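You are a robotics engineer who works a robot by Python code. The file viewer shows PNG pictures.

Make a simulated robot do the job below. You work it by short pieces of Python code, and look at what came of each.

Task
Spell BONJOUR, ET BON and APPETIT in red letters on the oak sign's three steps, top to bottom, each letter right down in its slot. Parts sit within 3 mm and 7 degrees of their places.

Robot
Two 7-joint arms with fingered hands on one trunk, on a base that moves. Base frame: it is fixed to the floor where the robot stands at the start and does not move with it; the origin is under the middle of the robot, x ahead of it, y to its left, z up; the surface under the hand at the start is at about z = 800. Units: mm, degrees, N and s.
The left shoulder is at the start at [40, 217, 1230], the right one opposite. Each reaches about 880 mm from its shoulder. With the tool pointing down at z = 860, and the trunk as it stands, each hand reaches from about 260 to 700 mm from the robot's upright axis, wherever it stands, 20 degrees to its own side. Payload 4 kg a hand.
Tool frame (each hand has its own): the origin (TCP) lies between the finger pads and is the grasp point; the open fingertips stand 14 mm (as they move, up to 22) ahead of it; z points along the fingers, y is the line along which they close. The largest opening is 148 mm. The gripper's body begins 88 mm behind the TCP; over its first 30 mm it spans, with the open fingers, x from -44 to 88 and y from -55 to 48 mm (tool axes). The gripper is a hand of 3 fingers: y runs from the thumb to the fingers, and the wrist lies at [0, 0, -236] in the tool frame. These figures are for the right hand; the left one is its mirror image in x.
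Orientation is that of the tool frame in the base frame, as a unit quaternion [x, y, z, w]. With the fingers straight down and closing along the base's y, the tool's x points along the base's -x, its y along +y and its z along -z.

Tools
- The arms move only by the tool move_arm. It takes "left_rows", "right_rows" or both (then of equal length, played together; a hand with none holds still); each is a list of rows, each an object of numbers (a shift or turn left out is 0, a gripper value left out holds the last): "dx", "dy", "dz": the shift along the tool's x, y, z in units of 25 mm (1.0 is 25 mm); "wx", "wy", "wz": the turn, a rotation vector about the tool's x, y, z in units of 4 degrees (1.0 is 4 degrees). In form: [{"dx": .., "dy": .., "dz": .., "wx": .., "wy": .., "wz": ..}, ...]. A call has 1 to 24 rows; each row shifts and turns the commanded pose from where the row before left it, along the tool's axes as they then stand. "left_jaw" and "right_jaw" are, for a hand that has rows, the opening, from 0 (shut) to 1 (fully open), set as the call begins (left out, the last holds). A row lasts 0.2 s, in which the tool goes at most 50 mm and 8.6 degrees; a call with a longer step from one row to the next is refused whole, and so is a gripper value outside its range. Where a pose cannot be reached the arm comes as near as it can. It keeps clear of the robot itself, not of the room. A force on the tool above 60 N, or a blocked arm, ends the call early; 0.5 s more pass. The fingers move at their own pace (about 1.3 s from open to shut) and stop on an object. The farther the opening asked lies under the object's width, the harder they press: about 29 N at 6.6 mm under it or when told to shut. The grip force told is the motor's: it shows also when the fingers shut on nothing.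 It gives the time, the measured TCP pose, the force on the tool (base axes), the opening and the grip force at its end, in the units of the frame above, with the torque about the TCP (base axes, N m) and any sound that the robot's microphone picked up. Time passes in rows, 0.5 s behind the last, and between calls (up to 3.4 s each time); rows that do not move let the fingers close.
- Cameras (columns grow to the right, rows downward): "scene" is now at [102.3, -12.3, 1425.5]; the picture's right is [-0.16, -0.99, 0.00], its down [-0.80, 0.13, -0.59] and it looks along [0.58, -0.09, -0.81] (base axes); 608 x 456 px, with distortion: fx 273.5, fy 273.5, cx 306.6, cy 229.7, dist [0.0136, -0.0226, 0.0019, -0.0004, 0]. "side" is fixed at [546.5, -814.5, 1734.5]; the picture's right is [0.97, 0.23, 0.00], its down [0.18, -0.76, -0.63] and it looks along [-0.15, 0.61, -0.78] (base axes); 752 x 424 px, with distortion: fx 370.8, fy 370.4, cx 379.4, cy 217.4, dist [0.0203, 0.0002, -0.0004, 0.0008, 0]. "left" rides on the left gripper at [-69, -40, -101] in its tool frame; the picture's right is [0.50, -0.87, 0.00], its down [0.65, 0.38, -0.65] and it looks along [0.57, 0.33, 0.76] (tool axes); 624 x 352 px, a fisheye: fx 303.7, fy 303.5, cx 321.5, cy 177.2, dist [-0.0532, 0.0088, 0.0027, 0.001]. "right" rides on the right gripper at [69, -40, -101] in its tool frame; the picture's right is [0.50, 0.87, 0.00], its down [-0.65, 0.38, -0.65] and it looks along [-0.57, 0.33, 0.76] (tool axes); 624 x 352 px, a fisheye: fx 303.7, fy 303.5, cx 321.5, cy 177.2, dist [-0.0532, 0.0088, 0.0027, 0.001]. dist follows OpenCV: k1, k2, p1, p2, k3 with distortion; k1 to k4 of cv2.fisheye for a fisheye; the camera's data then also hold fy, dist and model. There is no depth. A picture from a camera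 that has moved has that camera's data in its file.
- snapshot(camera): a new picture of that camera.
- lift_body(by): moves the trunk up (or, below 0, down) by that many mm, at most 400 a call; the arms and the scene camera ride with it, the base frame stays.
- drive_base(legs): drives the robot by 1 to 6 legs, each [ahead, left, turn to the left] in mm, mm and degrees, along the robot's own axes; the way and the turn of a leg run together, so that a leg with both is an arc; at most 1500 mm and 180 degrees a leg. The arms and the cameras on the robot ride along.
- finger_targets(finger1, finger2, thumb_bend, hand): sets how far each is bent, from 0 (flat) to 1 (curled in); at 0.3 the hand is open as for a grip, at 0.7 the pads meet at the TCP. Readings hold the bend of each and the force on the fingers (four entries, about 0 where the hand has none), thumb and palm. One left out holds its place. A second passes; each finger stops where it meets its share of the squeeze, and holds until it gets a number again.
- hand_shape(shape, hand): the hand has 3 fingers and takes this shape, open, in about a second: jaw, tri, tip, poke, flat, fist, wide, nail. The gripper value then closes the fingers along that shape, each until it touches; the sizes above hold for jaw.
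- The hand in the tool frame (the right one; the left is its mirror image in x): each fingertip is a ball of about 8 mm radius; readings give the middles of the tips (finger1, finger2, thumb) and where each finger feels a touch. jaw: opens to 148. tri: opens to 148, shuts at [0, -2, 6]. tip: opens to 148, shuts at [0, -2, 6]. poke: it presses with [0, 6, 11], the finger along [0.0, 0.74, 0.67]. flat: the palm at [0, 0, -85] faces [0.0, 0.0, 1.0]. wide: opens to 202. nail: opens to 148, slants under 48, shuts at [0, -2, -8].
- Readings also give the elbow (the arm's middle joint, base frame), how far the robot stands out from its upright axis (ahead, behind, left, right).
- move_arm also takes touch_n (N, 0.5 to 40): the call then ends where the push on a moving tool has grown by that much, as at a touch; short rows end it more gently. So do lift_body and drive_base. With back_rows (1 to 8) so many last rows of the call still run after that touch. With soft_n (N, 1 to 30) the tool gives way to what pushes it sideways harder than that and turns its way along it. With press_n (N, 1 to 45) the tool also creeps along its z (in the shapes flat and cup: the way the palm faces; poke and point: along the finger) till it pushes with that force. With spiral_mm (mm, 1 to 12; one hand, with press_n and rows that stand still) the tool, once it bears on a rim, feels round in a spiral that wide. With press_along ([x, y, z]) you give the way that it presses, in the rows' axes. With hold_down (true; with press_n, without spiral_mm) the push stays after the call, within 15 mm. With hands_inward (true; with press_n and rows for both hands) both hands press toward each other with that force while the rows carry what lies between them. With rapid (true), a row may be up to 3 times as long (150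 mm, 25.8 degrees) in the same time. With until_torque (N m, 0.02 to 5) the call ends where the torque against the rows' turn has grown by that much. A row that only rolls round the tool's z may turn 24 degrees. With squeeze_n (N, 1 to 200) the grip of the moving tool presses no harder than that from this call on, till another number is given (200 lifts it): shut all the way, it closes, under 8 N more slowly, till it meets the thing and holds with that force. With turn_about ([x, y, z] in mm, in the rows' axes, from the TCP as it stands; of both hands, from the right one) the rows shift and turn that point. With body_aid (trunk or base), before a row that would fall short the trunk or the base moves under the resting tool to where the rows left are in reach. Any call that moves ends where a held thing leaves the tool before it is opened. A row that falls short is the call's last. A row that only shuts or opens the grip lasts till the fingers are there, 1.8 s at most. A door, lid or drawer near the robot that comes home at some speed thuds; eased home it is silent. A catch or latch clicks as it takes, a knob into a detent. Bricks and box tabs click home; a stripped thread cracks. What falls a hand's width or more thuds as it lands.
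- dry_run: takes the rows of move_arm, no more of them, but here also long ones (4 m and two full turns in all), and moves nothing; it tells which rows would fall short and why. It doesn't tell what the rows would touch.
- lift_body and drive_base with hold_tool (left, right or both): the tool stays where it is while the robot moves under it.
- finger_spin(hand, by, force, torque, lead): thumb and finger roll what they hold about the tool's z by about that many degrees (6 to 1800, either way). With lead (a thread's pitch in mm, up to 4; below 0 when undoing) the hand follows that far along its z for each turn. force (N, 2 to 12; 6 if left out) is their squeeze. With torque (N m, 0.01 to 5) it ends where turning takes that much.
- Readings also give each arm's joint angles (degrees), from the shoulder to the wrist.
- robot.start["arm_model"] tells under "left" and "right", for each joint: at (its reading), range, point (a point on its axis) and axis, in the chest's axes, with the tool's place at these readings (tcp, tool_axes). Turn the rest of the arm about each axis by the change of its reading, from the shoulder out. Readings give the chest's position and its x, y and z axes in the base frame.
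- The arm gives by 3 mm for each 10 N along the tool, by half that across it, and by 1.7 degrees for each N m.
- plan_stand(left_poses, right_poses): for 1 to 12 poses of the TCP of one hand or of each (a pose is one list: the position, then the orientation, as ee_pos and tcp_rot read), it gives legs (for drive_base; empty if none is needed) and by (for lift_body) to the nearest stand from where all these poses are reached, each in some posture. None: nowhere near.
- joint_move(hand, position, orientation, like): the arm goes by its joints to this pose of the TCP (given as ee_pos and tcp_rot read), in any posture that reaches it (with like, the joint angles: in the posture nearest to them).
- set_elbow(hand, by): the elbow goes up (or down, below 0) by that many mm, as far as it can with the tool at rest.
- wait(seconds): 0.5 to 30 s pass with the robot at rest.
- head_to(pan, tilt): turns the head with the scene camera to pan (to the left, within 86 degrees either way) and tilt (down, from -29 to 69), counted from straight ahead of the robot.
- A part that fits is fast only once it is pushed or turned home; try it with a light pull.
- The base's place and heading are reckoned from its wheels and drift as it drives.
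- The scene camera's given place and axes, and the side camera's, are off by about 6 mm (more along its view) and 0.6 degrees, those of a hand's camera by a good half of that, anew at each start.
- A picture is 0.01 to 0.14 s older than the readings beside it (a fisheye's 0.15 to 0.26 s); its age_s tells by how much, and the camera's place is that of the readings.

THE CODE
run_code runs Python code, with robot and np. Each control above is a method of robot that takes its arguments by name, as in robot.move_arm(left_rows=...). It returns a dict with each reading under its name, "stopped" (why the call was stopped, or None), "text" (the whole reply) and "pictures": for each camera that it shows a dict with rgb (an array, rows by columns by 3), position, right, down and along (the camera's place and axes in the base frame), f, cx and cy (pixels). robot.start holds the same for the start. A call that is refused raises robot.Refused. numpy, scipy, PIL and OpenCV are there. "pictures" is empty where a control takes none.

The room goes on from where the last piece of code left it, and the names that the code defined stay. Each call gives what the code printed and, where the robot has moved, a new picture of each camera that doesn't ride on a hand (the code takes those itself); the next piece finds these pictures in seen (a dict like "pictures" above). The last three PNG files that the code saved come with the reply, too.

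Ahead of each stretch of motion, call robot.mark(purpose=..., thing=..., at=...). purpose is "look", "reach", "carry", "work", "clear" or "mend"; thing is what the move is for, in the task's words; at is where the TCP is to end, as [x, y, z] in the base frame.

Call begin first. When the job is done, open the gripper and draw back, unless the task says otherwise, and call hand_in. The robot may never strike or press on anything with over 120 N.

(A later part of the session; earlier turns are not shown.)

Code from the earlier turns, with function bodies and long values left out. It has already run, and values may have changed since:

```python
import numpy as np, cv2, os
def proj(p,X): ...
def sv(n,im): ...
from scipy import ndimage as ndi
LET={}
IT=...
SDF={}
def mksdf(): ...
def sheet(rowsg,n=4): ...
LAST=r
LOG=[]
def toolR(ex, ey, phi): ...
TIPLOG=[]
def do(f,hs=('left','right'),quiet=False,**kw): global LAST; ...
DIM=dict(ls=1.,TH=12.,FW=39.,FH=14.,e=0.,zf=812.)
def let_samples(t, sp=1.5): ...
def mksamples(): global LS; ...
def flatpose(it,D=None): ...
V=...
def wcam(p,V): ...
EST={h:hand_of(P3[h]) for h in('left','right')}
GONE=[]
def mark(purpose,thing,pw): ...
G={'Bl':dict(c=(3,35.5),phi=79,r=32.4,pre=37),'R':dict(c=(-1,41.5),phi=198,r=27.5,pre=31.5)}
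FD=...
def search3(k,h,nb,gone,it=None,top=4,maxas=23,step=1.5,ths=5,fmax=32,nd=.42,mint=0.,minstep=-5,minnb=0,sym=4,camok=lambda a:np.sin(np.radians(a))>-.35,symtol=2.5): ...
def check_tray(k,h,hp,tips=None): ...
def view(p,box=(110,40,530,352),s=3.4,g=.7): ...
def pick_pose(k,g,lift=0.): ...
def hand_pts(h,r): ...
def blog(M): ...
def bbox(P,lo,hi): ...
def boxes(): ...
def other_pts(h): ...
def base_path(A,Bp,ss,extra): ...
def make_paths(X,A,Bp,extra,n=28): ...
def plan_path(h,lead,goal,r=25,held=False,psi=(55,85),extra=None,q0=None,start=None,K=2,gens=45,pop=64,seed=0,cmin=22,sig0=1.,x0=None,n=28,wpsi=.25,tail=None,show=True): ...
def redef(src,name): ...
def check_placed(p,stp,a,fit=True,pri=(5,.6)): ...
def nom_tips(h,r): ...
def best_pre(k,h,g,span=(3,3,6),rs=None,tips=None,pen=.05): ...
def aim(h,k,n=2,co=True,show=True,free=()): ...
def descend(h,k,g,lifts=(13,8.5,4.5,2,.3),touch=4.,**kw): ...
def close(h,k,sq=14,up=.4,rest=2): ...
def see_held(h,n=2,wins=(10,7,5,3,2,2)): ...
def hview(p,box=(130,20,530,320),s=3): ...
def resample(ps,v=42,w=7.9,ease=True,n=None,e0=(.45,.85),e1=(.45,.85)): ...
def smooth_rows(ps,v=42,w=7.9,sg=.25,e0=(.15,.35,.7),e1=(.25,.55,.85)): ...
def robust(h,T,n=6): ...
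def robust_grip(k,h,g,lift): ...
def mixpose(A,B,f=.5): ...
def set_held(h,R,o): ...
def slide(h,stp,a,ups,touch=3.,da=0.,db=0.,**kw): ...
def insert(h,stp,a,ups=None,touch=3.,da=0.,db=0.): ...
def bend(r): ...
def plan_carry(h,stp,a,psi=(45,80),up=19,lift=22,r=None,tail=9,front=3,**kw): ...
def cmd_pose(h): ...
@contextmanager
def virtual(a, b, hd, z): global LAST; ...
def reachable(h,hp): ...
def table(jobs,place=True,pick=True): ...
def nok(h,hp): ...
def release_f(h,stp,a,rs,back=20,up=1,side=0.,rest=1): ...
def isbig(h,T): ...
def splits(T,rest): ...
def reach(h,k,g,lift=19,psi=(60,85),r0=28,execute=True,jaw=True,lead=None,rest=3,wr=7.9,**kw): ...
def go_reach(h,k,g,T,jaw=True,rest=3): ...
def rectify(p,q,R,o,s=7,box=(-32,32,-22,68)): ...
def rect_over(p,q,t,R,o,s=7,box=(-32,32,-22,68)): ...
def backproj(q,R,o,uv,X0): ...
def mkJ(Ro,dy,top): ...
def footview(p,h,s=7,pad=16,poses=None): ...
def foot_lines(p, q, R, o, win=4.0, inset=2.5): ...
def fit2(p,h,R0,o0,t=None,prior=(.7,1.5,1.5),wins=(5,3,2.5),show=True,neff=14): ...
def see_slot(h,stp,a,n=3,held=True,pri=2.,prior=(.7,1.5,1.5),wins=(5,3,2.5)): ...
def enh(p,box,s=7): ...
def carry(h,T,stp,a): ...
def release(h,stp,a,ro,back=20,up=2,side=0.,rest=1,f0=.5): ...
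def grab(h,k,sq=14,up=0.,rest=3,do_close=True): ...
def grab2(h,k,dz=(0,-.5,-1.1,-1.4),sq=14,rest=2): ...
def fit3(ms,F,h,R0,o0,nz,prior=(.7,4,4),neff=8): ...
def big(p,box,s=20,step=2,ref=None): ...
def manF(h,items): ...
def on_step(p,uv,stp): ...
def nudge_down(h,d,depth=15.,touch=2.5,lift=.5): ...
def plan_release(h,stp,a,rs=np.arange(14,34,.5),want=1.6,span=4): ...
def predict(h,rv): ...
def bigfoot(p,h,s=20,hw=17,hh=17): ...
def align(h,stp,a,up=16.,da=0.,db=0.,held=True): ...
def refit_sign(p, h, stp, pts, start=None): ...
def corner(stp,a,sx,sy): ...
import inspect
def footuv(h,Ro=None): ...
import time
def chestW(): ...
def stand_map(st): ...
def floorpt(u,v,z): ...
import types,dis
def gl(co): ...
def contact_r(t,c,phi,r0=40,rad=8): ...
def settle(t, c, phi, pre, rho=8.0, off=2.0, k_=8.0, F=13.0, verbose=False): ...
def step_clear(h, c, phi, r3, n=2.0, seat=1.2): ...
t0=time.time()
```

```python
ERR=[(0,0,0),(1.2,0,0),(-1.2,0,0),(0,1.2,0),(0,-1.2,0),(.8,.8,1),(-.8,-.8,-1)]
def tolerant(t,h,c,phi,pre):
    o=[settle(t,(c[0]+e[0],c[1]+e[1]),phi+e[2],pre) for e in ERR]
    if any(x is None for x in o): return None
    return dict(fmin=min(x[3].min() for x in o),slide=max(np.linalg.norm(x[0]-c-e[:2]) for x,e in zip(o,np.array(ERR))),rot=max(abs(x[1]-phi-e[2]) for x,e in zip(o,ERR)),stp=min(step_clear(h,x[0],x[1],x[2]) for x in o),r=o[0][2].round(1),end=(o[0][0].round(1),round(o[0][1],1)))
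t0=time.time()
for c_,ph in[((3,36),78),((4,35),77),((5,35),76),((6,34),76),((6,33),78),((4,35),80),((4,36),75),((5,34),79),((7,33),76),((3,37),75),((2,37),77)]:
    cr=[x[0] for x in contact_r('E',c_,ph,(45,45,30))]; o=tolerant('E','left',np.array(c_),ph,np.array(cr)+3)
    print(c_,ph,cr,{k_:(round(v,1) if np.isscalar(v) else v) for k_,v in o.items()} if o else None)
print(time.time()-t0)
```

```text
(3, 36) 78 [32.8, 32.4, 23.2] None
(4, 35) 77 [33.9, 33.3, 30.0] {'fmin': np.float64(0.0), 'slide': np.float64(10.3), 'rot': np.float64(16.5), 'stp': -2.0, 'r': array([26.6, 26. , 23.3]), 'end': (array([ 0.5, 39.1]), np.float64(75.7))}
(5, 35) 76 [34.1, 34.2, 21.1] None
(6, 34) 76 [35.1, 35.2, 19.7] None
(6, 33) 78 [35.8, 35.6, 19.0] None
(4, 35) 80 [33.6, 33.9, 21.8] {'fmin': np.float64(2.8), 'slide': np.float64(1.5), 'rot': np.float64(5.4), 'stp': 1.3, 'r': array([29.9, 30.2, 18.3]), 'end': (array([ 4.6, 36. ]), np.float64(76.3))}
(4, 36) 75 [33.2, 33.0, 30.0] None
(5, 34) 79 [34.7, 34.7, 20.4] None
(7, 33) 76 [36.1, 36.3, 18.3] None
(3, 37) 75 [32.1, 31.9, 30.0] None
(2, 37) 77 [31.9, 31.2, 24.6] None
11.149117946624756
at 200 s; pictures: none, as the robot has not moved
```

```python
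GX=np.arange(-60,60.01,.25); GY=np.arange(-25,100.01,.25); SG={}
def sdfgrid(t):
    if t not in SG:
        D=SDF[t](np.stack(np.meshgrid(GX,GY,indexing='ij'),-1)); gx,gy=np.gradient(D,.25); SG[t]=np.stack([D,gx,gy],-1).astype(np.float32)
    return SG[t]
def sdfq(t,B):
    Gd=sdfgrid(t); i=np.clip(np.rint((B[...,0]+60)*4),0,len(GX)-1).astype(int); j=np.clip(np.rint((B[...,1]+25)*4),0,len(GY)-1).astype(int); v=Gd[i,j]
    return v[...,0]+v[...,1]*(B[...,0]-GX[i])+v[...,2]*(B[...,1]-GY[j]),v[...,1:]
def vsettle(t,c,phi,pre,rho=8.,off=2.,k_=8.,F=13.):
    c=np.array(c,float); a=np.radians(np.array(phi,float)); r=np.array(pre,float); A3=np.radians([0,120,240])
    def st_(c,a,r):
        an=a[:,None]+A3; D=np.stack([np.cos(an),np.sin(an)],-1); L=(r+off)[...,None]*D; d,n=sdfq(t,c[:,None]+L); return np.maximum(rho-d,0),n,L
    bad=st_(c,a,r)[0].max(1)>0
    for it in range(130):
        fr=(st_(c,a,r)[0]<=0)&(r>5)
        if not fr.any(): break
        r[fr]-=.2
    act=np.arange(len(c))
    for it in range(120):
        f=k_*st_(c[act],a[act],r[act])[0]; go_=~((np.sort(f,1)[:,1]>F*.9)|(f.max(1)>1.6*F)|(r[act].max(1)<=5))
        act=act[go_]
        if not len(act): break
        r[act]=np.maximum(r[act]-.15*(f[go_]<F),5); ca,aa,ra=c[act],a[act],r[act]
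        for j in range(14):
            pn,n,L=st_(ca,aa,ra); Fo=pn[...,None]*n; ca=ca+.5*Fo.sum(1); aa=aa+.5*(L[...,0]*Fo[...,1]-L[...,1]*Fo[...,0]).sum(1)/np.maximum((L**2).sum(-1).mean(1),150)
        c[act],a[act]=ca,aa
    ca,aa=c.copy(),a.copy()
    for j in range(120):
        pn,n,L=st_(ca,aa,r); Fo=pn[...,None]*n; ca=ca+.5*Fo.sum(1); aa=aa+.5*(L[...,0]*Fo[...,1]-L[...,1]*Fo[...,0]).sum(1)/np.maximum((L**2).sum(-1).mean(1),150)
    pn,n,L=st_(ca,aa,r); return ca,np.degrees(aa),r,k_*pn,ca[:,None]+L-n*(rho-pn)[...,None],bad
src=inspect.getsource(search3); src=src[:src.index("    o=np.argsort(base)")].replace('def search3','def cands3')+"    return G_,base\n"; redef(src,'cands3')
def search4(k,h,nb,gone,it=None,top=4,N=6000,phis=None,**kw):
    t=IT[k][0]; G_,base=cands3(k,h,nb,gone,it,**kw)
    if phis is not None: m=np.array([any(abs((p_-q_+180)%360-180)<=w_ for q_,w_ in phis) for p_ in G_[:,2]]); G_,base=G_[m],base[m]
    o=np.argsort(base)[:N]; G_,base=G_[o],base[o]; pre=G_[:,3:6]+G_[:,9:12]-1
    def sc(G_,pre,e):
        c,a,r,f,Cn,bad=vsettle(t,G_[:,:2]+e[:2],G_[:,2]+e[2],pre); sl=np.linalg.norm(c-G_[:,:2]-e[:2],axis=1); ro=np.abs(a-G_[:,2]-e[2])
        return .8*sl+.35*ro+.6*np.maximum(6-f.min(1),0)+1.*np.maximum(9-np.sort(f,1)[:,1],0)+6*bad,c,a,r,f,Cn
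    s0,c,a,r,f,Cn=sc(G_,pre,np.zeros(3)); sides=np.linalg.norm(Cn-np.roll(Cn,1,1),axis=-1); e1=Cn[:,1]-Cn[:,0]; e2=Cn[:,2]-Cn[:,0]; hgt=np.abs(e1[:,0]*e2[:,1]-e1[:,1]*e2[:,0])/sides.max(1)
    c0=base+s0-.2*np.minimum(hgt,22); o=np.argsort(c0)[:500]; sw=np.max([sc(G_[o],pre[o],np.array(e,float))[0] for e in ERR[1:]],0); cost=c0[o]+sw; res=[]
    for j in np.argsort(cost):
        i=o[j]; an=np.radians(G_[i,2]+np.array([0,120,240])); B=G_[i,:2]+G_[i,3:6,None]*np.c_[np.cos(an),np.sin(an)]
        if any(np.linalg.norm(B-q['B'],axis=-1).max()<5 for q in res): continue
        res.append(dict(k=k,h=h,c=G_[i,:2],phi=G_[i,2],r=G_[i,3:6],clr=G_[i,6],stp=G_[i,7],sc=G_[i,8],dl=G_[i,9:12],f0=s0[i],fw=sw[j],cost=cost[j],B=B,nb=nb,gone=gone,it=it or IT[k],end=(c[i].round(1),a[i].round(1),r[i].round(1),f[i].round(1)),hgt=hgt[i]))
        x=res[-1]; print(k,x['c'],x['phi'],x['r'].round(1),'dl',x['dl'],'clr %.1f stp %.1f nb %.1f s0 %.1f sw %.1f hgt %.0f cost %.1f'%(x['clr'],x['stp'],x['sc'],x['f0'],x['fw'],x['hgt'],x['cost']),'end',*x['end'],'step %.1f'%step_clear(h,c[i],a[i],r[i]))
        if len(res)>=top: break
    return res
t0=time.time(); print(vsettle('B',[(3.2,35.7)],[81.5],[[37]*3])[:4])
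gs=search4('E2','left',(None,None),GONE,top=8,maxas=36,sym=1.5,nd=.3,ths=3,phis=[(85,45)]); print(time.time()-t0); sv('a.png',sheet([gs[:4],gs[4:]]))
```

```text
(array([[-1.16, 46.49]]), array([89.21]), array([[25.3, 26.9, 25.1]]), array([[ 0.  , 12.16, 13.38]]))
E2 [18.  55.5] 60.0 [13.  45.9 12.9] dl [5. 5. 5.] clr 4.0 stp 18.2 nb 30.0 s0 0.2 sw 2.3 hgt 9 cost 5.6 end [17.9 55.5] 59.5 [ 9.5 42.2  9.4] [12.4 13.2 12. ] step 23.7
E2 [16.5 57. ] 69.0 [11.9 45.  14.8] dl [5. 5. 5.] clr 4.0 stp 21.0 nb 30.0 s0 1.0 sw 2.3 hgt 9 cost 6.3 end [15.9 57.4] 67.9 [ 7.9 40.8 11.4] [12.  11.4 16.6] step 26.2
E2 [-3.  40.5] 90.0 [27.6 28.8 29. ] dl [5. 5. 5.] clr 4.0 stp 7.1 nb 30.0 s0 5.0 sw 5.9 hgt 30 cost 6.7 end [-3.  42.2] 90.1 [23.9 25.1 25.3] [ 0.  11.8 11.8] step 12.6
E2 [-19.5  36. ] 111.0 [23.4 13.3 42.1] dl [7. 7. 5.] clr 3.2 stp 1.7 nb 30.0 s0 3.1 sw 3.7 hgt 23 cost 6.7 end [-19.5  36. ] 112.4 [19.4  9.3 38.3] [ 1.7 11.8 13.5] step 6.8
E2 [-21.  36.] 114.0 [17.  11.7 43.3] dl [7. 7. 5.] clr 2.6 stp 1.9 nb 30.0 s0 2.3 sw 3.1 hgt 19 cost 7.7 end [-21.2  36. ] 115.7 [12.5  7.3 39.5] [ 3.4 11.9 15.3] step 7.6
E2 [ 3. 36.] 84.0 [32.3 33.8 22.9] dl [5. 5. 7.] clr 3.3 stp 2.1 nb 30.0 s0 4.3 sw 6.2 hgt 26 cost 8.7 end [ 4.  37.6] 79.2 [28.6 30.1 19.4] [ 4.  12.3 13. ] step 5.5
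E2 [ 3.  43.5] 84.0 [24.7 33.8 23.6] dl [5. 5. 6.] clr 4.0 stp 9.0 nb 30.0 s0 5.0 sw 6.1 hgt 25 cost 9.3 end [ 3.  45.2] 83.8 [21.  30.1 19.9] [ 0.  11.7 11.7] step 14.9
E2 [-9.  43.5] 96.0 [24.7 23.4 34. ] dl [5. 6. 5.] clr 4.0 stp 9.1 nb 30.0 s0 5.3 sw 6.3 hgt 25 cost 9.7 end [-9.  45.4] 96.6 [20.9 19.5 30.2] [ 0.  12.7 12.7] step 15.1
24.26807737350464
at 200 s; pictures: a.png
```

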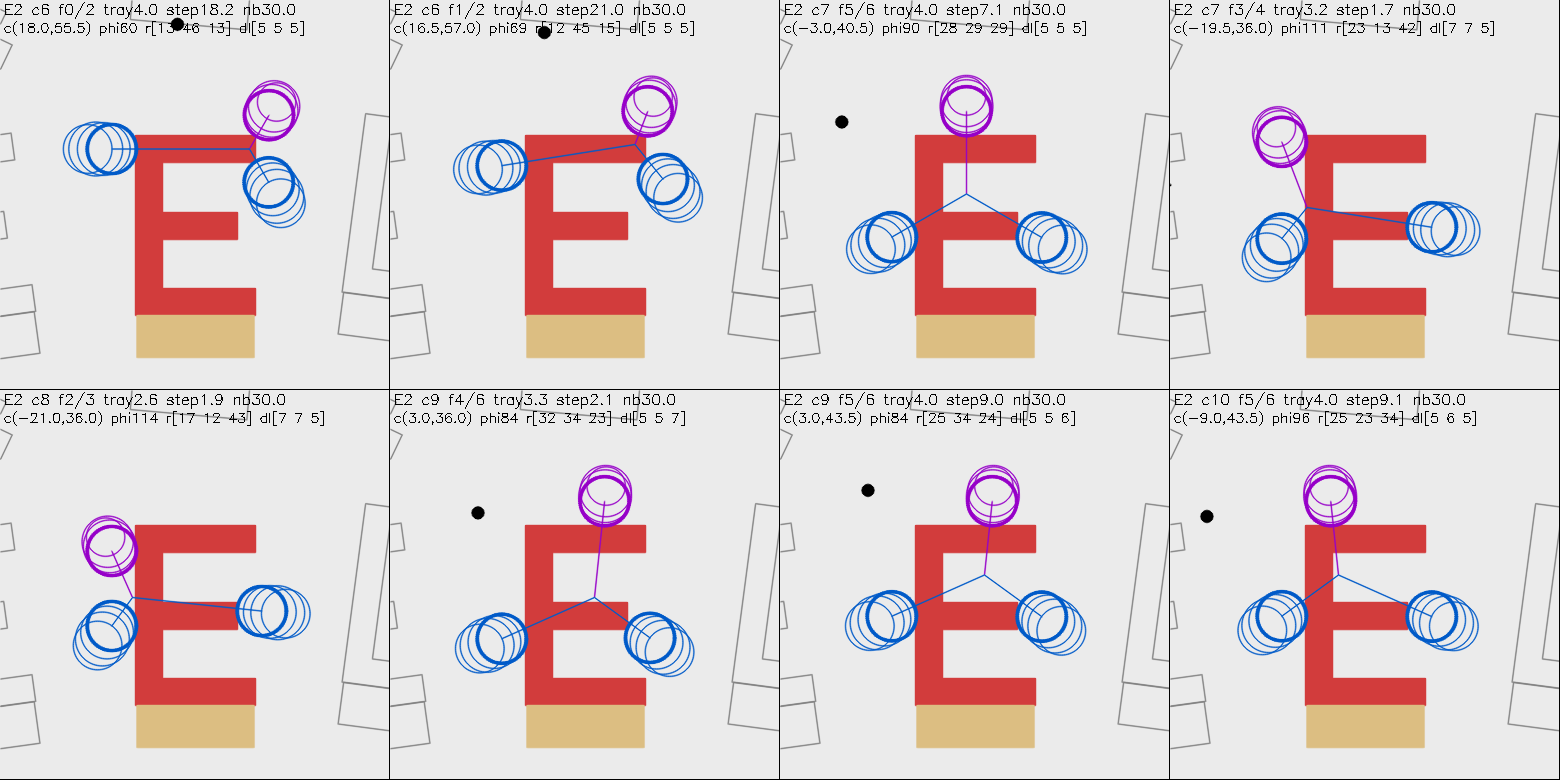

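```python
def tol(t,c,phi,pre,s=1.5,n=60):
    rng=np.random.default_rng(0); e=rng.uniform(-1,1,(n,3))*[s,s,1.5]; c1,a,r,f,Cn,bad=vsettle(t,np.array(c)+e[:,:2],phi+e[:,2],np.tile(np.broadcast_to(pre,3),(n,1)))
    print(t,c,phi,'bad',int(bad.sum()),'slide',np.linalg.norm(c1-np.array(c)-e[:,:2],axis=1).max().round(1),'rot',np.abs(a-phi-e[:,2]).max().round(1),'fmin',f.min().round(1),'end',c1.mean(0).round(1),'+-',c1.std(0).round(1),a.mean().round(1),'+-',a.std().round(1),'r',r.mean(0).round(1))
for c_,ph in[((18,55.5),60),((18,55.5),62),((17,55.5),62),((17,56),64),((19,55.5),62)]: tol('E',c_,ph,(18,51,18),s=2)
print(FD['left'],FD['right'])
def order(h,r3):
    # thumb,+120,+240 -> finger1, finger2, thumb
    R=toolR(np.array([1.,0,0]),np.array([0,1.,0]),0); return [r3[int(round((np.degrees(np.arctan2(*(R@FD[h][i])[[1,0]]))%360)/120))%3] for i in range(3)]
print(order('left',['th','+120','+240']),order('right',['th','+120','+240']))
h='left'; k='E2'; g=G[k]=dict(c=(18,55.5),phi=62,r=13,pre=18.5); pre3=order(h,(18.5,51,18.5))
print(check_tray(k,h,pick_pose(k,g),nom_tips(h,pre3)), [bend(x) for x in pre3])
table([('left','E2',g['c'],62,1,-2.5),('left','E1',g['c'],62,0,0)])
T=reach(h,k,g,lift=20,psi=(45,80),r0=28,execute=False)
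```

```text
E (18, 55.5) 60 bad 0 slide 2.2 rot 11.2 fmin 1.3 end [18.  55.7] +- [1.5 1.8] 60.6 +- 5.8 r [ 9.  42.6  9.3]
E (18, 55.5) 62 bad 0 slide 2.2 rot 13.0 fmin 1.3 end [18.  55.6] +- [1.5 1.9] 60.5 +- 5.9 r [ 9.  42.6  9.3]
E (17, 55.5) 62 bad 0 slide 1.5 rot 11.2 fmin 0.1 end [16.8 55.7] +- [1.7 1.4] 60.8 +- 4.9 r [ 9.5 41.6  9.9]
E (17, 56) 64 bad 0 slide 1.5 rot 11.9 fmin 0.1 end [16.9 56.3] +- [1.7 1.4] 62.6 +- 4.5 r [ 9.  41.6 10.3]
E (19, 55.5) 62 bad 0 slide 3.3 rot 13.2 fmin 0.0 end [19.  55.4] +- [1.1 2.6] 59.7 +- 7.0 r [ 8.4 43.6  8.5]
[array([-0.87,  0.5 ,  0.  ]), array([0.87, 0.5 , 0.  ]), array([ 0., -1.,  0.])] [array([0.87, 0.5 , 0.  ]), array([-0.87,  0.5 ,  0.  ]), array([ 0., -1.,  0.])]
['+120', '+240', 'th'] ['+240', '+120', 'th']
(array([4.9, 5.5, 5.3]), [[-33.0, 53.7, -5.4], [27.8, 39.8, -5.4], [26.7, 71.8, -5.4]]) [0.4685060565275908, 0.643472409152086, 0.643472409152086]
  l E2 62 (1, -2.5) | pick psi 15-120 q4 36 q7 -154..-168 | place psi 15-120 q4 124 q7 -159..-41 | back psi 15-120 
  l E1 62 (0, 0) | pick psi 15-120 q4 15 q7 -170..-174 | place psi 35-120 q4 116 q7 -120..-8 | back psi 35-90 q
cost 18.8 {'rows': 12.0, 'len': 4.5, 'joints': 2.1, 'bend': 0.1} psi 50 extra 0 q [  82   22  -48   37  102 -134 -149] x [-33 -42  38  -3   7   5 -21 -32  -5  -1  -2   1  -9   7   7  -3  -1   0]
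0 [-123   -6  930] z [-0.16  0.98 -0.1 ] [  60   26  -81  137   43 -156 -111] psi 71 arm (22, 50) hand (52.2, 'sign') err 0
3 [-224   -6  899] z [-0.22  0.88 -0.43] [  57   40  -63  140   67 -149 -111] psi 67 arm (79, 75) hand (43.1, 'sign') err 0
6 [-285   55  881] z [-0.26  0.64 -0.72] [  63   42  -54  118   83 -135 -123] psi 64 arm (129, 59) hand (32.7, 'T1') err 1
9 [-309  115  868] z [-0.19  0.34 -0.92] [  72   34  -50   83   97 -134 -135] psi 58 arm (120, 51) hand (28.6, 'L') err 1
12 [-323  132  855] z [-0.03  0.05 -1.  ] [  80   24  -48   46  104 -135 -145] psi 51 arm (114, 72) hand (24.9, 'E2') err 1
14 [-324  133  837] z [ 0.  0. -1.] [  81   22  -47   37  101 -132 -150] psi 50 arm (111, 69) hand (6.4, 'E2') err 1
min hand clearance 6.4 rows 15 min margin [89. 45. 66.  3. 60.  8. 22.]
at 200 s; pictures: scene, side
```

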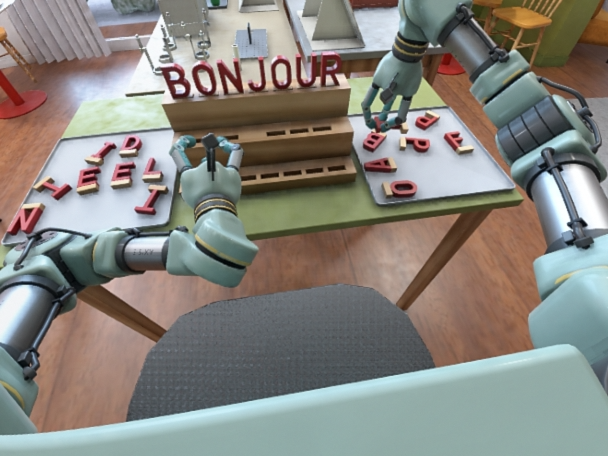

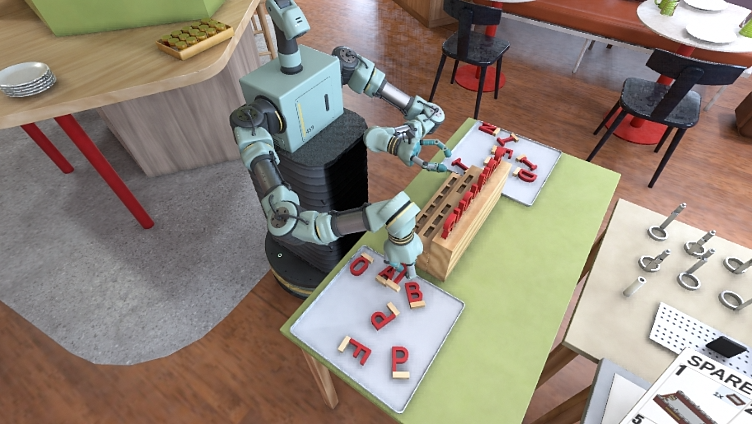

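```python
for s_ in (1.2,2):
    print('err',s_)
    tol('E',(18,55.5),61,(18,51,18),s=s_); tol('E',(16,55.5),61,(20,49,20),s=s_); tol('E',(15,55.5),60,(21,49,21),s=s_)
    tol('E',(-3,41),90,(33,33,33),s=s_); tol('E',(-3,42),90,(33,33,33),s=s_)
    tol('E',(3,36),84,(37,38,29),s=s_); tol('E',(4,35),81,(38,38,26),s=s_)
    tol('E',(-21,36),114,(24,19,48),s=s_);tol('E',(-19.3,33),117,(22,22,48),s=s_)
```

```text
err 1.2
E (18, 55.5) 61 bad 0 slide 1.0 rot 8.4 fmin 6.2 end [18.2 55.6] +- [0.9 1. ] 60.2 +- 3.3 r [ 9.2 42.5  9.3]
E (16, 55.5) 61 bad 0 slide 1.6 rot 8.5 fmin 0.0 end [15.3 55.7] +- [1.2 0.6] 60.4 +- 3.2 r [10.2 40.5 10.4]
E (15, 55.5) 60 bad 0 slide 1.9 rot 7.1 fmin 0.0 end [13.8 55.7] +- [1.1 0.6] 59.4 +- 2.7 r [10.5 39.5 10.6]
E (-3, 41) 90 bad 0 slide 2.0 rot 3.6 fmin 0.0 end [-2.9 42.9] +- [1.  0.7] 90.0 +- 1.1 r [23.2 25.1 25.1]
E (-3, 42) 90 bad 0 slide 2.0 rot 3.6 fmin 0.0 end [-2.9 43.9] +- [1.  0.7] 90.0 +- 1.1 r [22.2 25.1 25.1]
E (3, 36) 84 bad 0 slide 2.3 rot 7.2 fmin 0.0 end [ 4.  37.7] +- [0.8 0.7] 79.9 +- 2.0 r [28.5 30.3 19.2]
E (4, 35) 81 bad 0 slide 1.8 rot 6.2 fmin 0.5 end [ 4.8 36.4] +- [0.8 0.6] 77.3 +- 1.3 r [29.7 30.6 18.2]
E (-21, 36) 114 bad 0 slide 6.3 rot 10.2 fmin 0.0 end [-21.4  36.5] +- [1.3 1.5] 116.4 +- 2.7 r [12.2  7.3 37.8]
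E (-19.3, 33) 117 bad 0 slide 0.9 rot 1.3 fmin 4.8 end [-19.8  33.2] +- [0.7 0.6] 117.7 +- 0.8 r [13.5 10.3 37.6]
err 2
E (18, 55.5) 61 bad 0 slide 2.2 rot 12.0 fmin 1.3 end [18.  55.6] +- [1.5 1.8] 60.6 +- 5.8 r [ 9.  42.6  9.3]
E (16, 55.5) 61 bad 0 slide 1.8 rot 9.4 fmin 0.0 end [15.4 55.8] +- [1.8 1.2] 59.8 +- 4.2 r [ 9.9 40.6 10.4]
E (15, 55.5) 60 bad 0 slide 2.0 rot 9.1 fmin 0.0 end [14.  55.9] +- [1.7 1.1] 59.1 +- 3.9 r [10.2 39.5 10.6]
E (-3, 41) 90 bad 0 slide 2.2 rot 4.9 fmin 0.0 end [-2.8 43.1] +- [1.7 1.1] 89.9 +- 1.8 r [23.1 25.2 25. ]
E (-3, 42) 90 bad 0 slide 2.2 rot 4.9 fmin 0.0 end [-2.8 44.1] +- [1.7 1.1] 89.9 +- 1.8 r [22.1 25.2 25. ]
E (3, 36) 84 bad 0 slide 2.5 rot 9.7 fmin 0.0 end [ 4.  37.9] +- [1.4 1.1] 80.0 +- 2.8 r [28.3 30.3 19.1]
E (4, 35) 81 bad 1 slide 4.4 rot 12.3 fmin 0.0 end [ 4.7 36.6] +- [1.4 1.1] 77.4 +- 2.4 r [29.5 30.7 18.2]
E (-21, 36) 114 bad 0 slide 7.1 rot 14.9 fmin 0.0 end [-21.9  37.3] +- [2.1 2.4] 118.0 +- 4.1 r [11.4  7.3 34.8]
E (-19.3, 33) 117 bad 2 slide 1.0 rot 1.6 fmin 4.7 end [-19.8  33.3] +- [1.2 1.1] 117.7 +- 0.8 r [13.7 10.5 37.5]
at 200 s; pictures: none, as the robot has not moved
```

```python
vsettle.__defaults__=(8.,0.,5.,13.)
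print(vsettle('B',[(3.2,35.7)],[81.5],[[37]*3])[:4]); print(vsettle('R',[(0,41.7)],[194],[[30]*3])[:4])
for c_,ph in[((-19.3,33),117),((-19.3,34),115.5),((-20,34),115.5),((-20,35),114)]:
    tol('E',c_,ph,(27,22,46),s=1.5); print('   step',round(step_clear('left',c_,ph,(10,8,39),1),1),round(step_clear('left',c_,ph,(13,11,46),1),1))
h='left'; k='E2'; g=G[k]=dict(c=(-19.6,34),phi=115.5,r=13,pre=23); pre3=order(h,(27,22.5,46))
print(check_tray(k,h,pick_pose(k,g),nom_tips(h,pre3)), [bend(x) for x in pre3])
print(check_tray(k,h,pick_pose(k,g),nom_tips(h,order(h,(25,25,46)))))
print('E1',check_tray('E1',h,pick_pose('E1',g),nom_tips(h,pre3)))
table([('left','E2',g['c'],g['phi'],1,-2.5),('left','E1',g['c'],g['phi'],0,0)])
T=reach(h,k,g,lift=20,psi=(45,80),r0=28,execute=False)
```

```text
(array([[-1.34, 46.14]]), array([89.01]), array([[26.4, 28. , 26.2]]), array([[ 0.  , 10.37, 12.95]]))
(array([[ 0.36, 42.35]]), array([186.48]), array([[26.05, 24.45, 24.05]]), array([[11.9 , 13.7 , 11.25]]))
E (-19.3, 33) 117 bad 0 slide 1.5 rot 2.3 fmin 5.0 end [-20.3  33.2] +- [0.9 0.8] 118.3 +- 0.7 r [13.2 10.  38.6]
   step 3.5 1.2
E (-19.3, 34) 115.5 bad 0 slide 1.1 rot 2.7 fmin 3.7 end [-19.9  34.2] +- [0.9 0.8] 117.2 +- 0.8 r [15.2 10.4 38.6]
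   step 4.8 2.5
E (-20, 34) 115.5 bad 0 slide 6.0 rot 11.1 fmin 0.0 end [-20.7  34.3] +- [1.2 1. ] 117.6 +- 1.6 r [13.6  9.2 39.1]
   step 4.8 2.5
E (-20, 35) 114 bad 0 slide 6.9 rot 11.6 fmin 0.0 end [-20.6  35.5] +- [1.6 1.5] 116.9 +- 2.6 r [15.1  9.3 38.7]
   step 6.2 3.8
(array([4.2, 4. , 3.1]), [[-32.3, 15.5, -5.4], [26.3, 30.4, -5.4], [-31.2, 58.4, -5.4]]) [0.6219380888290713, 0.4954239569313593, 0.5977119784656796]
(array([5.7, 4. , 2.3]), [[-33.8, 13.4, -5.4], [26.3, 30.4, -5.4], [-30.4, 56.6, -5.4]])
E1 (array([-1.3,  4. ,  3.1]), [[-32.3, 15.5, -5.4], [26.3, 30.4, -5.4], [-31.2, 58.4, -5.4]])
  l E2 115.5 (1, -2.5) | pick psi 15-120 q4 46 q7 -91..-114 | place psi 15-120 q4 125 q7 -109..9 | back psi 15-120 
  l E1 115.5 (0, 0) | pick psi 15-120 q4 37 q7 -103..-117 | place psi 30-115 q4 118 q7 -72..39 | back psi 35-95 q
cost 21.9 {'rows': 15.3, 'len': 4.5, 'joints': 2.0, 'bend': 0.1} psi 45 extra 0 q [  77   27  -40   47  107 -144  -88] x [-16 -35  21  -1  13   8 -20 -26 -14   1  -3   2  -5  -2   6  -1  -1   0]
0 [-124   -7  930] z [-0.17  0.98 -0.09] [  59   26  -81  137   42 -157 -110] psi 70 arm (20, 49) hand (52.3, 'sign') err 0
3 [-228   -5  899] z [-0.27  0.9  -0.34] [  52   38  -62  140   57 -151 -104] psi 65 arm (62, 68) hand (39.7, 'sign') err 0
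6 [-301   35  877] z [-0.36  0.72 -0.59] [  53   41  -49  126   73 -145  -99] psi 60 arm (119, 69) hand (24.6, 'T1') err 0
9 [-333   79  872] z [-0.35  0.49 -0.8 ] [  61   37  -44  103   90 -147  -93] psi 55 arm (116, 69) hand (26.8, 'E2') err 1
12 [-350   97  867] z [-0.22  0.24 -0.95] [  70   34  -44   80  104 -148  -86] psi 52 arm (119, 86) hand (28.6, 'E2') err 1
15 [-359  108  853] z [-0.04  0.03 -1.  ] [  76   29  -41   54  108 -145  -86] psi 47 arm (117, 85) hand (21.8, 'E2') err 1
17 [-361  110  837] z [-0.  0. -1.] [  76   27  -40   48  105 -142  -89] psi 45 arm (114, 69) hand (6.4, 'E2') err 1
min hand clearance 6.4 rows 18 min margin [94. 49. 66.  4. 56.  7. 62.]
at 200 s; pictures: scene, side
```

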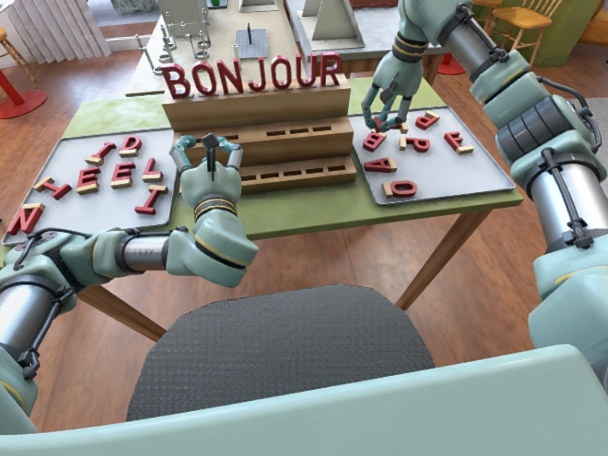

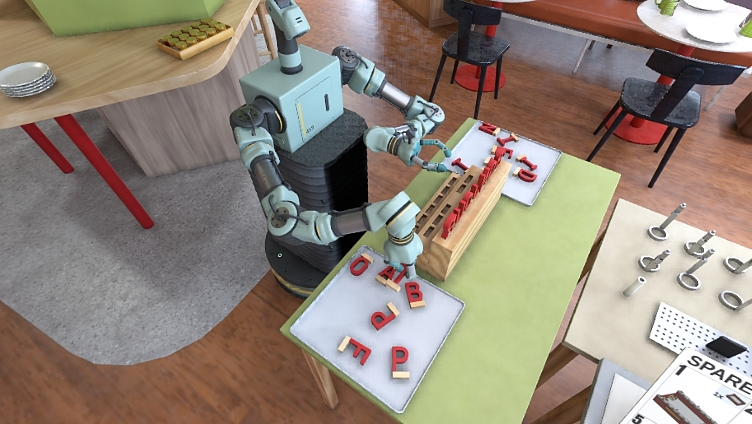

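```python
g=G[k]=dict(c=(-19.2,33.6),phi=116.5,r=13,pre=25); pre3=order(h,(27.5,23,46))
T=reach(h,k,g,lift=20,psi=(50,80),r0=28,execute=True,rest=0)
def spread(h,pre3): return do(robot.finger_targets,hs=(h,),hand=h,finger1=bend(pre3[0]),finger2=bend(pre3[1]),thumb_bend=bend(pre3[2]))
r=spread(h,pre3)
p=aim(h,k,n=2); sv('a.png',view(p,s=2.2))
print('hand vs pick pose',(EST[h][0]-pick_pose(k,g)[0]).round(1)); print(check_tray(k,h,pick_pose(k,g),np.array(LAST[h+'_fingertips'])))
```

```text
cost 22.0 {'rows': 15.4, 'len': 4.5, 'joints': 2.0, 'bend': 0.1} psi 50 extra 0 q [  79   29  -46   47  109 -141  -88] x [-21 -41  16   0  13   7 -11 -37 -16   4   0  -1  -5   5   5  -2  -2   1]
0 [-124   -7  930] z [-0.17  0.98 -0.09] [  59   26  -81  137   42 -156 -110] psi 71 arm (20, 49) hand (51.8, 'sign') err 0
3 [-230   -5  897] z [-0.26  0.9  -0.34] [  53   39  -64  140   55 -148 -103] psi 67 arm (62, 65) hand (39.6, 'sign') err 0
6 [-304   39  880] z [-0.34  0.73 -0.59] [  56   44  -52  125   71 -138 -101] psi 64 arm (127, 71) hand (28.6, 'T1') err 1
9 [-338   77  868] z [-0.33  0.5  -0.8 ] [  63   40  -48  104   88 -139  -95] psi 59 arm (125, 74) hand (23.1, 'E2') err 1
12 [-350   98  862] z [-0.21  0.25 -0.95] [  71   36  -47   80  102 -141  -88] psi 56 arm (124, 86) hand (24.0, 'E2') err 1
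15 [-357  108  854] z [-0.03  0.03 -1.  ] [  77   30  -46   54  110 -141  -86] psi 52 arm (121, 86) hand (22.2, 'E2') err 1
17 [-360  109  837] z [ 0. -0. -1.] [  77   29  -45   48  107 -139  -89] psi 50 arm (118, 69) hand (6.4, 'E2') err 1
min hand clearance 6.4 rows 18 min margin [92. 49. 66.  3. 54.  8. 62.]
t 204.6 stopped: None | chest z 1056.3
  left abz [-361.9  108.9  835.2] F [0.3, 0.2, -0.2] gap 33.3 grip 0.1 q [  77   28  -45   47  107 -139  -90] elbow [-377. -165. 1003.]
     ff [0. 0. 0.] tips [[-22.3, 13.2, 5.6], [21.1, 12.3, 6.2], [0.1, -25.3, 6.0]] touch None
t 207.0 stopped: None | chest z 1056.3
  left abz [-361.4  109.1  835.7] F [-0.14, -0.05, 0.01] gap 31.0 grip 0.1 q [  77   29  -45   48  107 -139  -89] elbow [-377. -166. 1005.]
     ff [0.  0.1 0. ] tips [[-21.6, 13.0, 6.0], [41.3, 23.8, 6.1], [0.3, -28.3, 6.6]] touch None
 aim [(None, 59, 0.11), ('T1', 66, 0.25), ('E1', 105, 0.24), ('E2', 160, 0.2), ('L', 124, 0.18), ('I', 82, 0.2), ('D', 80, 0.22)] 
   pic [ 0.7 -0.9  1.2 -0.  -0.1  0.1] sd [0.1 0.1 0.1] off plan [-1.1  0.  -1.7] [-0.1  0.  -0.2] letter moved {'E2': array([-0.1,  0.2, -0.3])}
hand vs pick pose [-1.2 -0.2 18.3]
(array([4.6, 5. , 3.5]), [[-32.7, 12.3, -5.4], [28.4, 30.7, -5.5], [-31.6, 59.1, -6.0]])
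at 207 s; pictures: scene, side, a.png
```

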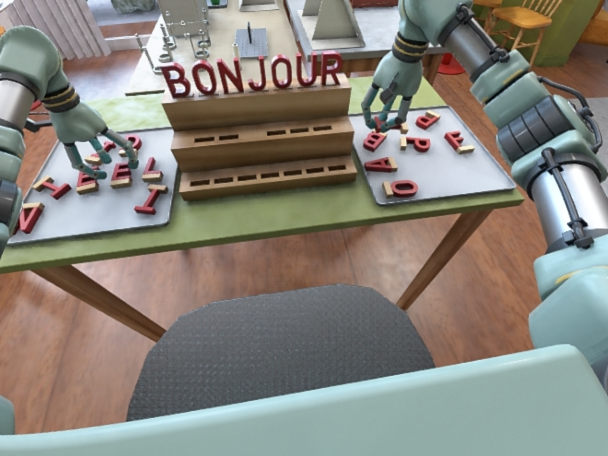

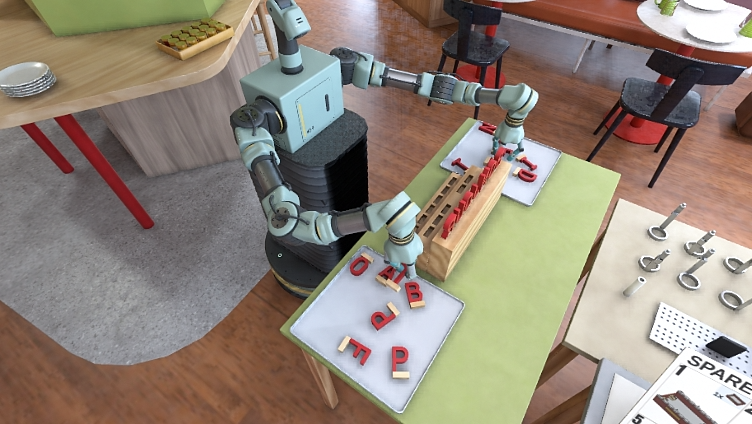

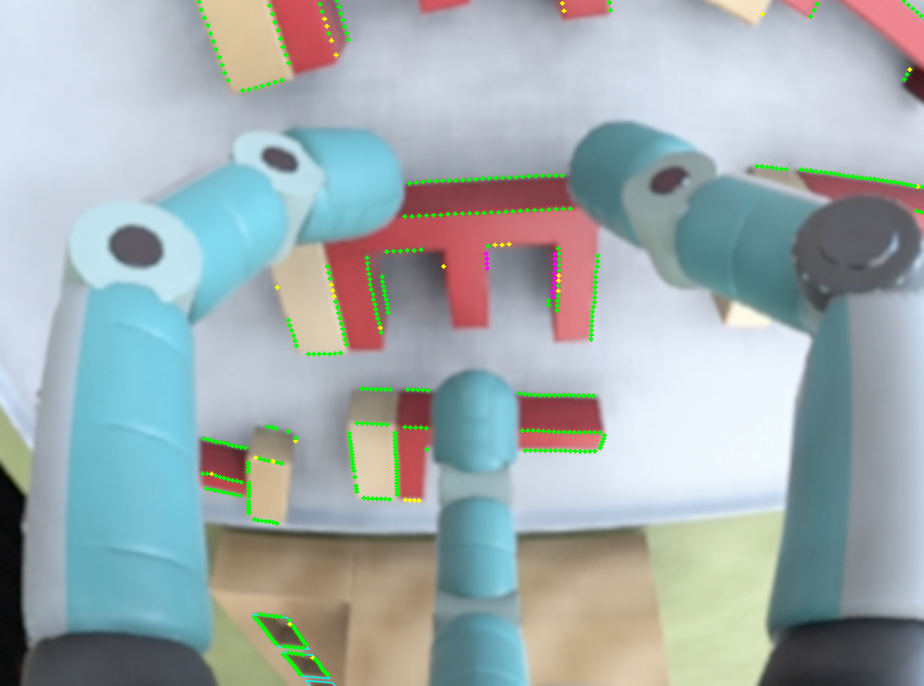

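```python
sv('a.png',rect_over(p,wcam(p,V),'E',*flatpose(IT[k]),9))
```

```text
at 207 s; pictures: a.png
```

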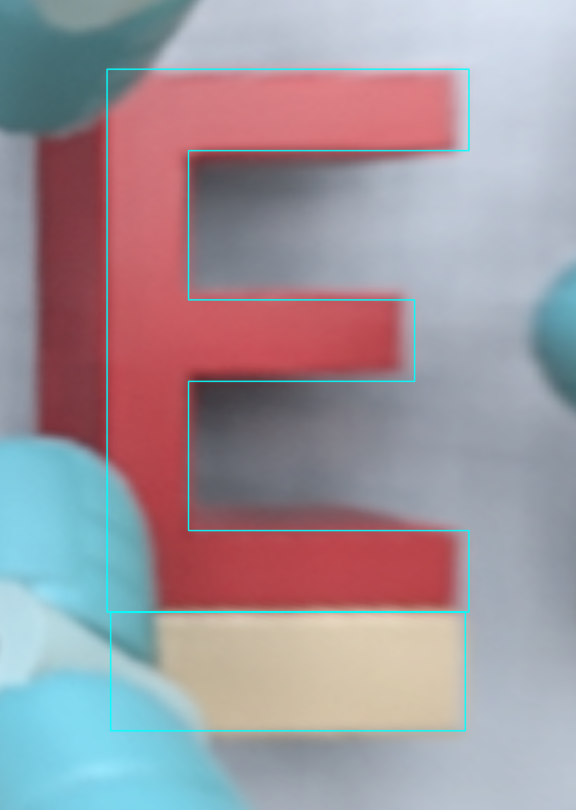

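```python
print(type(LS['E']),getattr(LS['E'],'shape',None),SDF['E']); 
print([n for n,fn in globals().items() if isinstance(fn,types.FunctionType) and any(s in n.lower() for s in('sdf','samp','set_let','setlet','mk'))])
ims=[]
for x in LOG:
    if x['cam']=='left' and 'tcp' in x:
        for kk in('E1','E2'):
            R_,o_=flatpose(IT[kk]); qq=wcam(x,V); cpos=o_+R_@[0,25,0]; uv=proj(qq,cpos[None])[0]; dd=np.linalg.norm(cpos-qq['position'])
            if dd<260 and 30<uv[0]<594 and 30<uv[1]<322: ims.append((dd,x['id'],kk,uv.round(),((qq['position']-cpos)@R_).round()))
for x in ims: print(x)
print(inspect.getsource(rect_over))
```

```text
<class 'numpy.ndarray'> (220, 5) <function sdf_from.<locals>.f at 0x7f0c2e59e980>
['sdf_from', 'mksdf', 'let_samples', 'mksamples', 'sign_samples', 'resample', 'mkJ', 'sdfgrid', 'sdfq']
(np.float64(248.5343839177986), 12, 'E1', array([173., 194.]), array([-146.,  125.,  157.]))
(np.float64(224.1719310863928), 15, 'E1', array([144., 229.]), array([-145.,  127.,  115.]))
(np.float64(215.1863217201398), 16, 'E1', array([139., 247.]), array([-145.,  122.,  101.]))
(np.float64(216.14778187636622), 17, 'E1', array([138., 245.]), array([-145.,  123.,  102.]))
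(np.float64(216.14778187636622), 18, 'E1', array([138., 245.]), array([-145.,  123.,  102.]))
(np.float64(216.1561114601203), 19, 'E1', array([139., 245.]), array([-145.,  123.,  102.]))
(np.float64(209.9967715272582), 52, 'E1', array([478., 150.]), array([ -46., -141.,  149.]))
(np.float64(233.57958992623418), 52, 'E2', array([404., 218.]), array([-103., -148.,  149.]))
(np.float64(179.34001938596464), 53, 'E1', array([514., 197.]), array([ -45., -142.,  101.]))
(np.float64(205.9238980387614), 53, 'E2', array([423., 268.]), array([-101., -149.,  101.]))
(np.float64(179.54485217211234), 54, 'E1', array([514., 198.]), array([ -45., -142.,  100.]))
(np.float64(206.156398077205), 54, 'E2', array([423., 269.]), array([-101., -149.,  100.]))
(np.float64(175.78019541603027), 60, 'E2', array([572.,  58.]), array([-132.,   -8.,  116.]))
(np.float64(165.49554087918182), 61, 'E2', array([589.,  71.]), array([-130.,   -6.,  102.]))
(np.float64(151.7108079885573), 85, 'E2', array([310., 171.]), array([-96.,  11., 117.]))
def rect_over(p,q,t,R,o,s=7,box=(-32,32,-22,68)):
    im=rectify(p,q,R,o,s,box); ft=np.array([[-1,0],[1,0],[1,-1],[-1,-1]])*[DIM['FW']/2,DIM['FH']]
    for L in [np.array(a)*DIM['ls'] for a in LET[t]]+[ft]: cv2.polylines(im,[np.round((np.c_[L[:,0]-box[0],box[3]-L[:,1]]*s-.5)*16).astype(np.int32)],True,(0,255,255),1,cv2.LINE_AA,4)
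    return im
at 207 s; pictures: none, as the robot has not moved
```

```python
byid={x['id']:x for x in LOG}
sv('a.png',np.hstack([rect_over(byid[i],wcam(byid[i],V),'E',*flatpose(IT[kk]),6) for i,kk in((53,'E1'),(53,'E2'),(60,'E2'),(16,'E1'))]))
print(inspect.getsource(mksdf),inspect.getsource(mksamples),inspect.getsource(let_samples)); print(DIM)
im=rectify(p,wcam(p,V),*flatpose(IT[k]),10,(-32,32,-22,68)).astype(float)
def prof(y): return im[int((68-y)*10)-10:int((68-y)*10)+10].mean(0)
for y in(55,31,4,-6):
    v=prof(y); gr=np.linalg.norm(np.diff(ndi.gaussian_filter1d(v,2,axis=0),axis=0),axis=1); lum=np.abs(np.diff(ndi.gaussian_filter1d(v@[.3,.59,.11],2))); 
    print(y,[round((lo_+np.argmax(gr[lo_:hi_])+1)/10-32,1) for lo_,hi_ in((90,150),(420,560))],[round((lo_+np.argmax(lum[lo_:hi_])+1)/10-32,1) for lo_,hi_ in((90,150),(420,560))])
v=im[:,380:420].mean(1); lum=np.abs(np.diff(ndi.gaussian_filter1d(v@[.3,.59,.11],2))); from scipy.signal import find_peaks
print((68-(find_peaks(lum,prominence=.5)[0]+1)/10).round(1))
```

```text
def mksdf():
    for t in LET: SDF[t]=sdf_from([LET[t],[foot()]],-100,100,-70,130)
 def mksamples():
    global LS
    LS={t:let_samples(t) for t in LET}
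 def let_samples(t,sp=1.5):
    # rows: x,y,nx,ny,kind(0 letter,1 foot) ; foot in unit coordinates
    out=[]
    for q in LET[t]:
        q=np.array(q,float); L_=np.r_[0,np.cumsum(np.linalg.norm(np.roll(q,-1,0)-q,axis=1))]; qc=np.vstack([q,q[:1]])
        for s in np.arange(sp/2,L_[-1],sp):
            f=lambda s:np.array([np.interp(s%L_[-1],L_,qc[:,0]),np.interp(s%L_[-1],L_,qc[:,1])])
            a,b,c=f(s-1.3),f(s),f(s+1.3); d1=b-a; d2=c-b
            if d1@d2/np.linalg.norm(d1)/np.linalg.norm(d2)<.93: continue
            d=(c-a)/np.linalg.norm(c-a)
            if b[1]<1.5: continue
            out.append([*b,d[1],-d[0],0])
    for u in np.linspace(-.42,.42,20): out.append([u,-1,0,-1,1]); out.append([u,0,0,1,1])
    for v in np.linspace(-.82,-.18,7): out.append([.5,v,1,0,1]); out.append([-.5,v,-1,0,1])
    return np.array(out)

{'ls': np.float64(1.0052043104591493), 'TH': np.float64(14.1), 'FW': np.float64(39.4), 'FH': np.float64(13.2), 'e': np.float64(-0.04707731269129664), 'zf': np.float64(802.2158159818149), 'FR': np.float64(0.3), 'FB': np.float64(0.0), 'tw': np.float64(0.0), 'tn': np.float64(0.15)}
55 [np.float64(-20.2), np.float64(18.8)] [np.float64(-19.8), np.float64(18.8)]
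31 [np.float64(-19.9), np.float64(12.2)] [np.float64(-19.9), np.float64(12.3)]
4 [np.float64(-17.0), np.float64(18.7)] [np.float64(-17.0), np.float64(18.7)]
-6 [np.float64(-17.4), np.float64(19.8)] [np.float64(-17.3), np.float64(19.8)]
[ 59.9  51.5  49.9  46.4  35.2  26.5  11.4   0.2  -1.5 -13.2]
at 207 s; pictures: a.png
```

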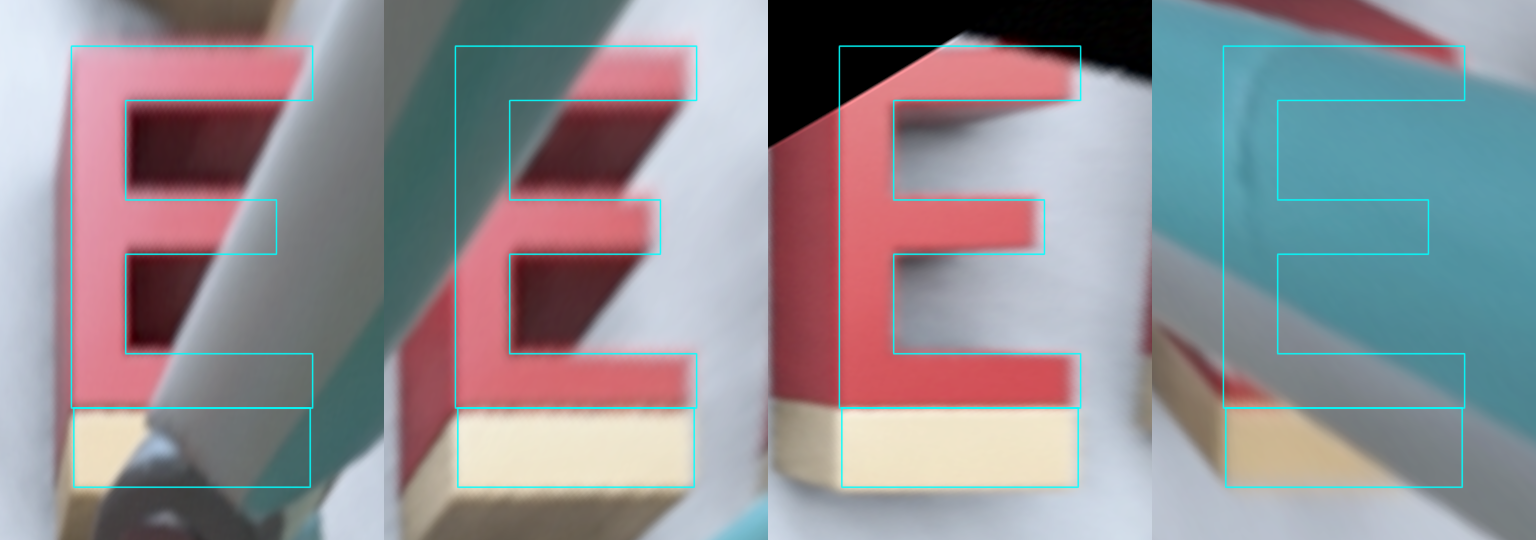

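```python
LET['E']=[[(-19.9,0),(18.8,0),(18.8,9),(-11,9),(-11,26.2),(12.4,26.2),(12.4,35.1),(-11,35.1),(-11,51),(18.8,51),(18.8,60),(-19.9,60)]]
mksdf(); mksamples(); SG.pop('E',None)
g=G[k]=dict(c=(-19.2,33.6),phi=116,r=13,pre=25)
mark('reach','letter E',pick_pose(k,g)[0])
r=descend(h,k,g,lifts=(14,9.5,5.5,3,1.7))
```

```text
t 208.6 stopped: None | chest z 1056.3
  left abz [-361.3  108.6  819.8] F [0.2, 0.0, 1.0] gap 31.0 grip 0.0 q [  75   28  -45   48  105 -136  -92] elbow [-375. -165.  996.]
     ff [0.  0.  0.1] tips [[-21.6, 13.0, 6.0], [40.6, 22.6, 5.8], [0.3, -28.3, 6.6]] touch None
at 209 s; pictures: scene, side
```

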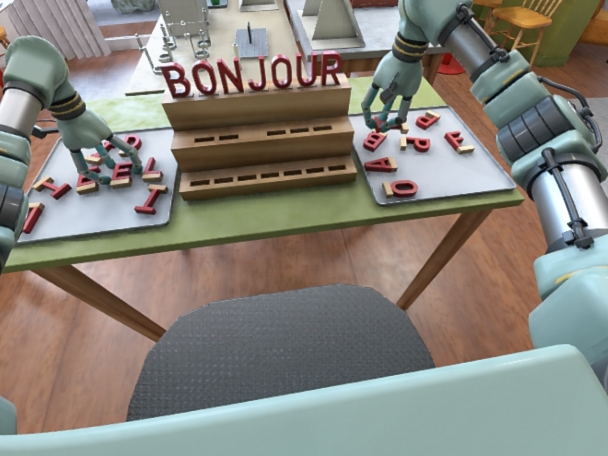

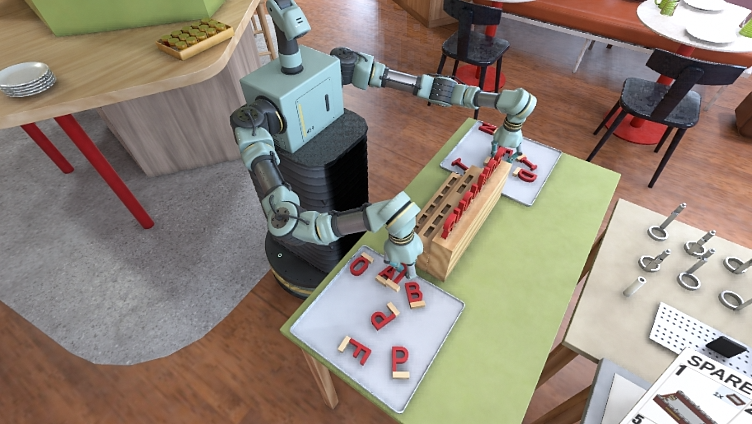

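```python
p=grab2(h,k,dz=(-.4,-.9,-1.3,-1.5),rest=3)
```

```text
t 211.3 stopped: None | chest z 1056.3
  left abz [-358.5  108.5  819.4] F [0.27, -0.53, 1.76] gap 19.1 grip 14.2 q [  75   28  -45   48  105 -136  -92] elbow [-376. -166.  994.]
     ff [ 0. 15. 17.] tips [[-6.5, 3.4, 2.5], [35.4, 21.1, 6.7], [0.1, -6.1, 5.7]] touch [None, [30.8, 18.4, 6.0], [1.3, -3.1, 4.0]]
 grab E2 [(None, 19), ('E1', 117), ('L', 119), ('I', 108), ('D', 182)] hand off plan [ 1.7 -0.1  0.9]
   shift in closing [ 1.4 -0.8  0. ] [ 0.   0.  -2.7]
 fit2 red 43 pts 0.16 px bias -0.0/-0.6 foot [('top', 0.1), ('top', 0.1), ('R', 0.1)] moved [-0.3  1.5 -0.4] [ 0.9 -0.  -0.4]
   TCP in letter [-23.4  33.2   1.6] tips in letter [[-27.4, 27.1, -1.0], [17.9, 32.0, -4.0], [-26.1, 38.7, -4.1]] bend [0.71, 0.53, 0.71]
at 211 s; pictures: scene, side, b.png
```

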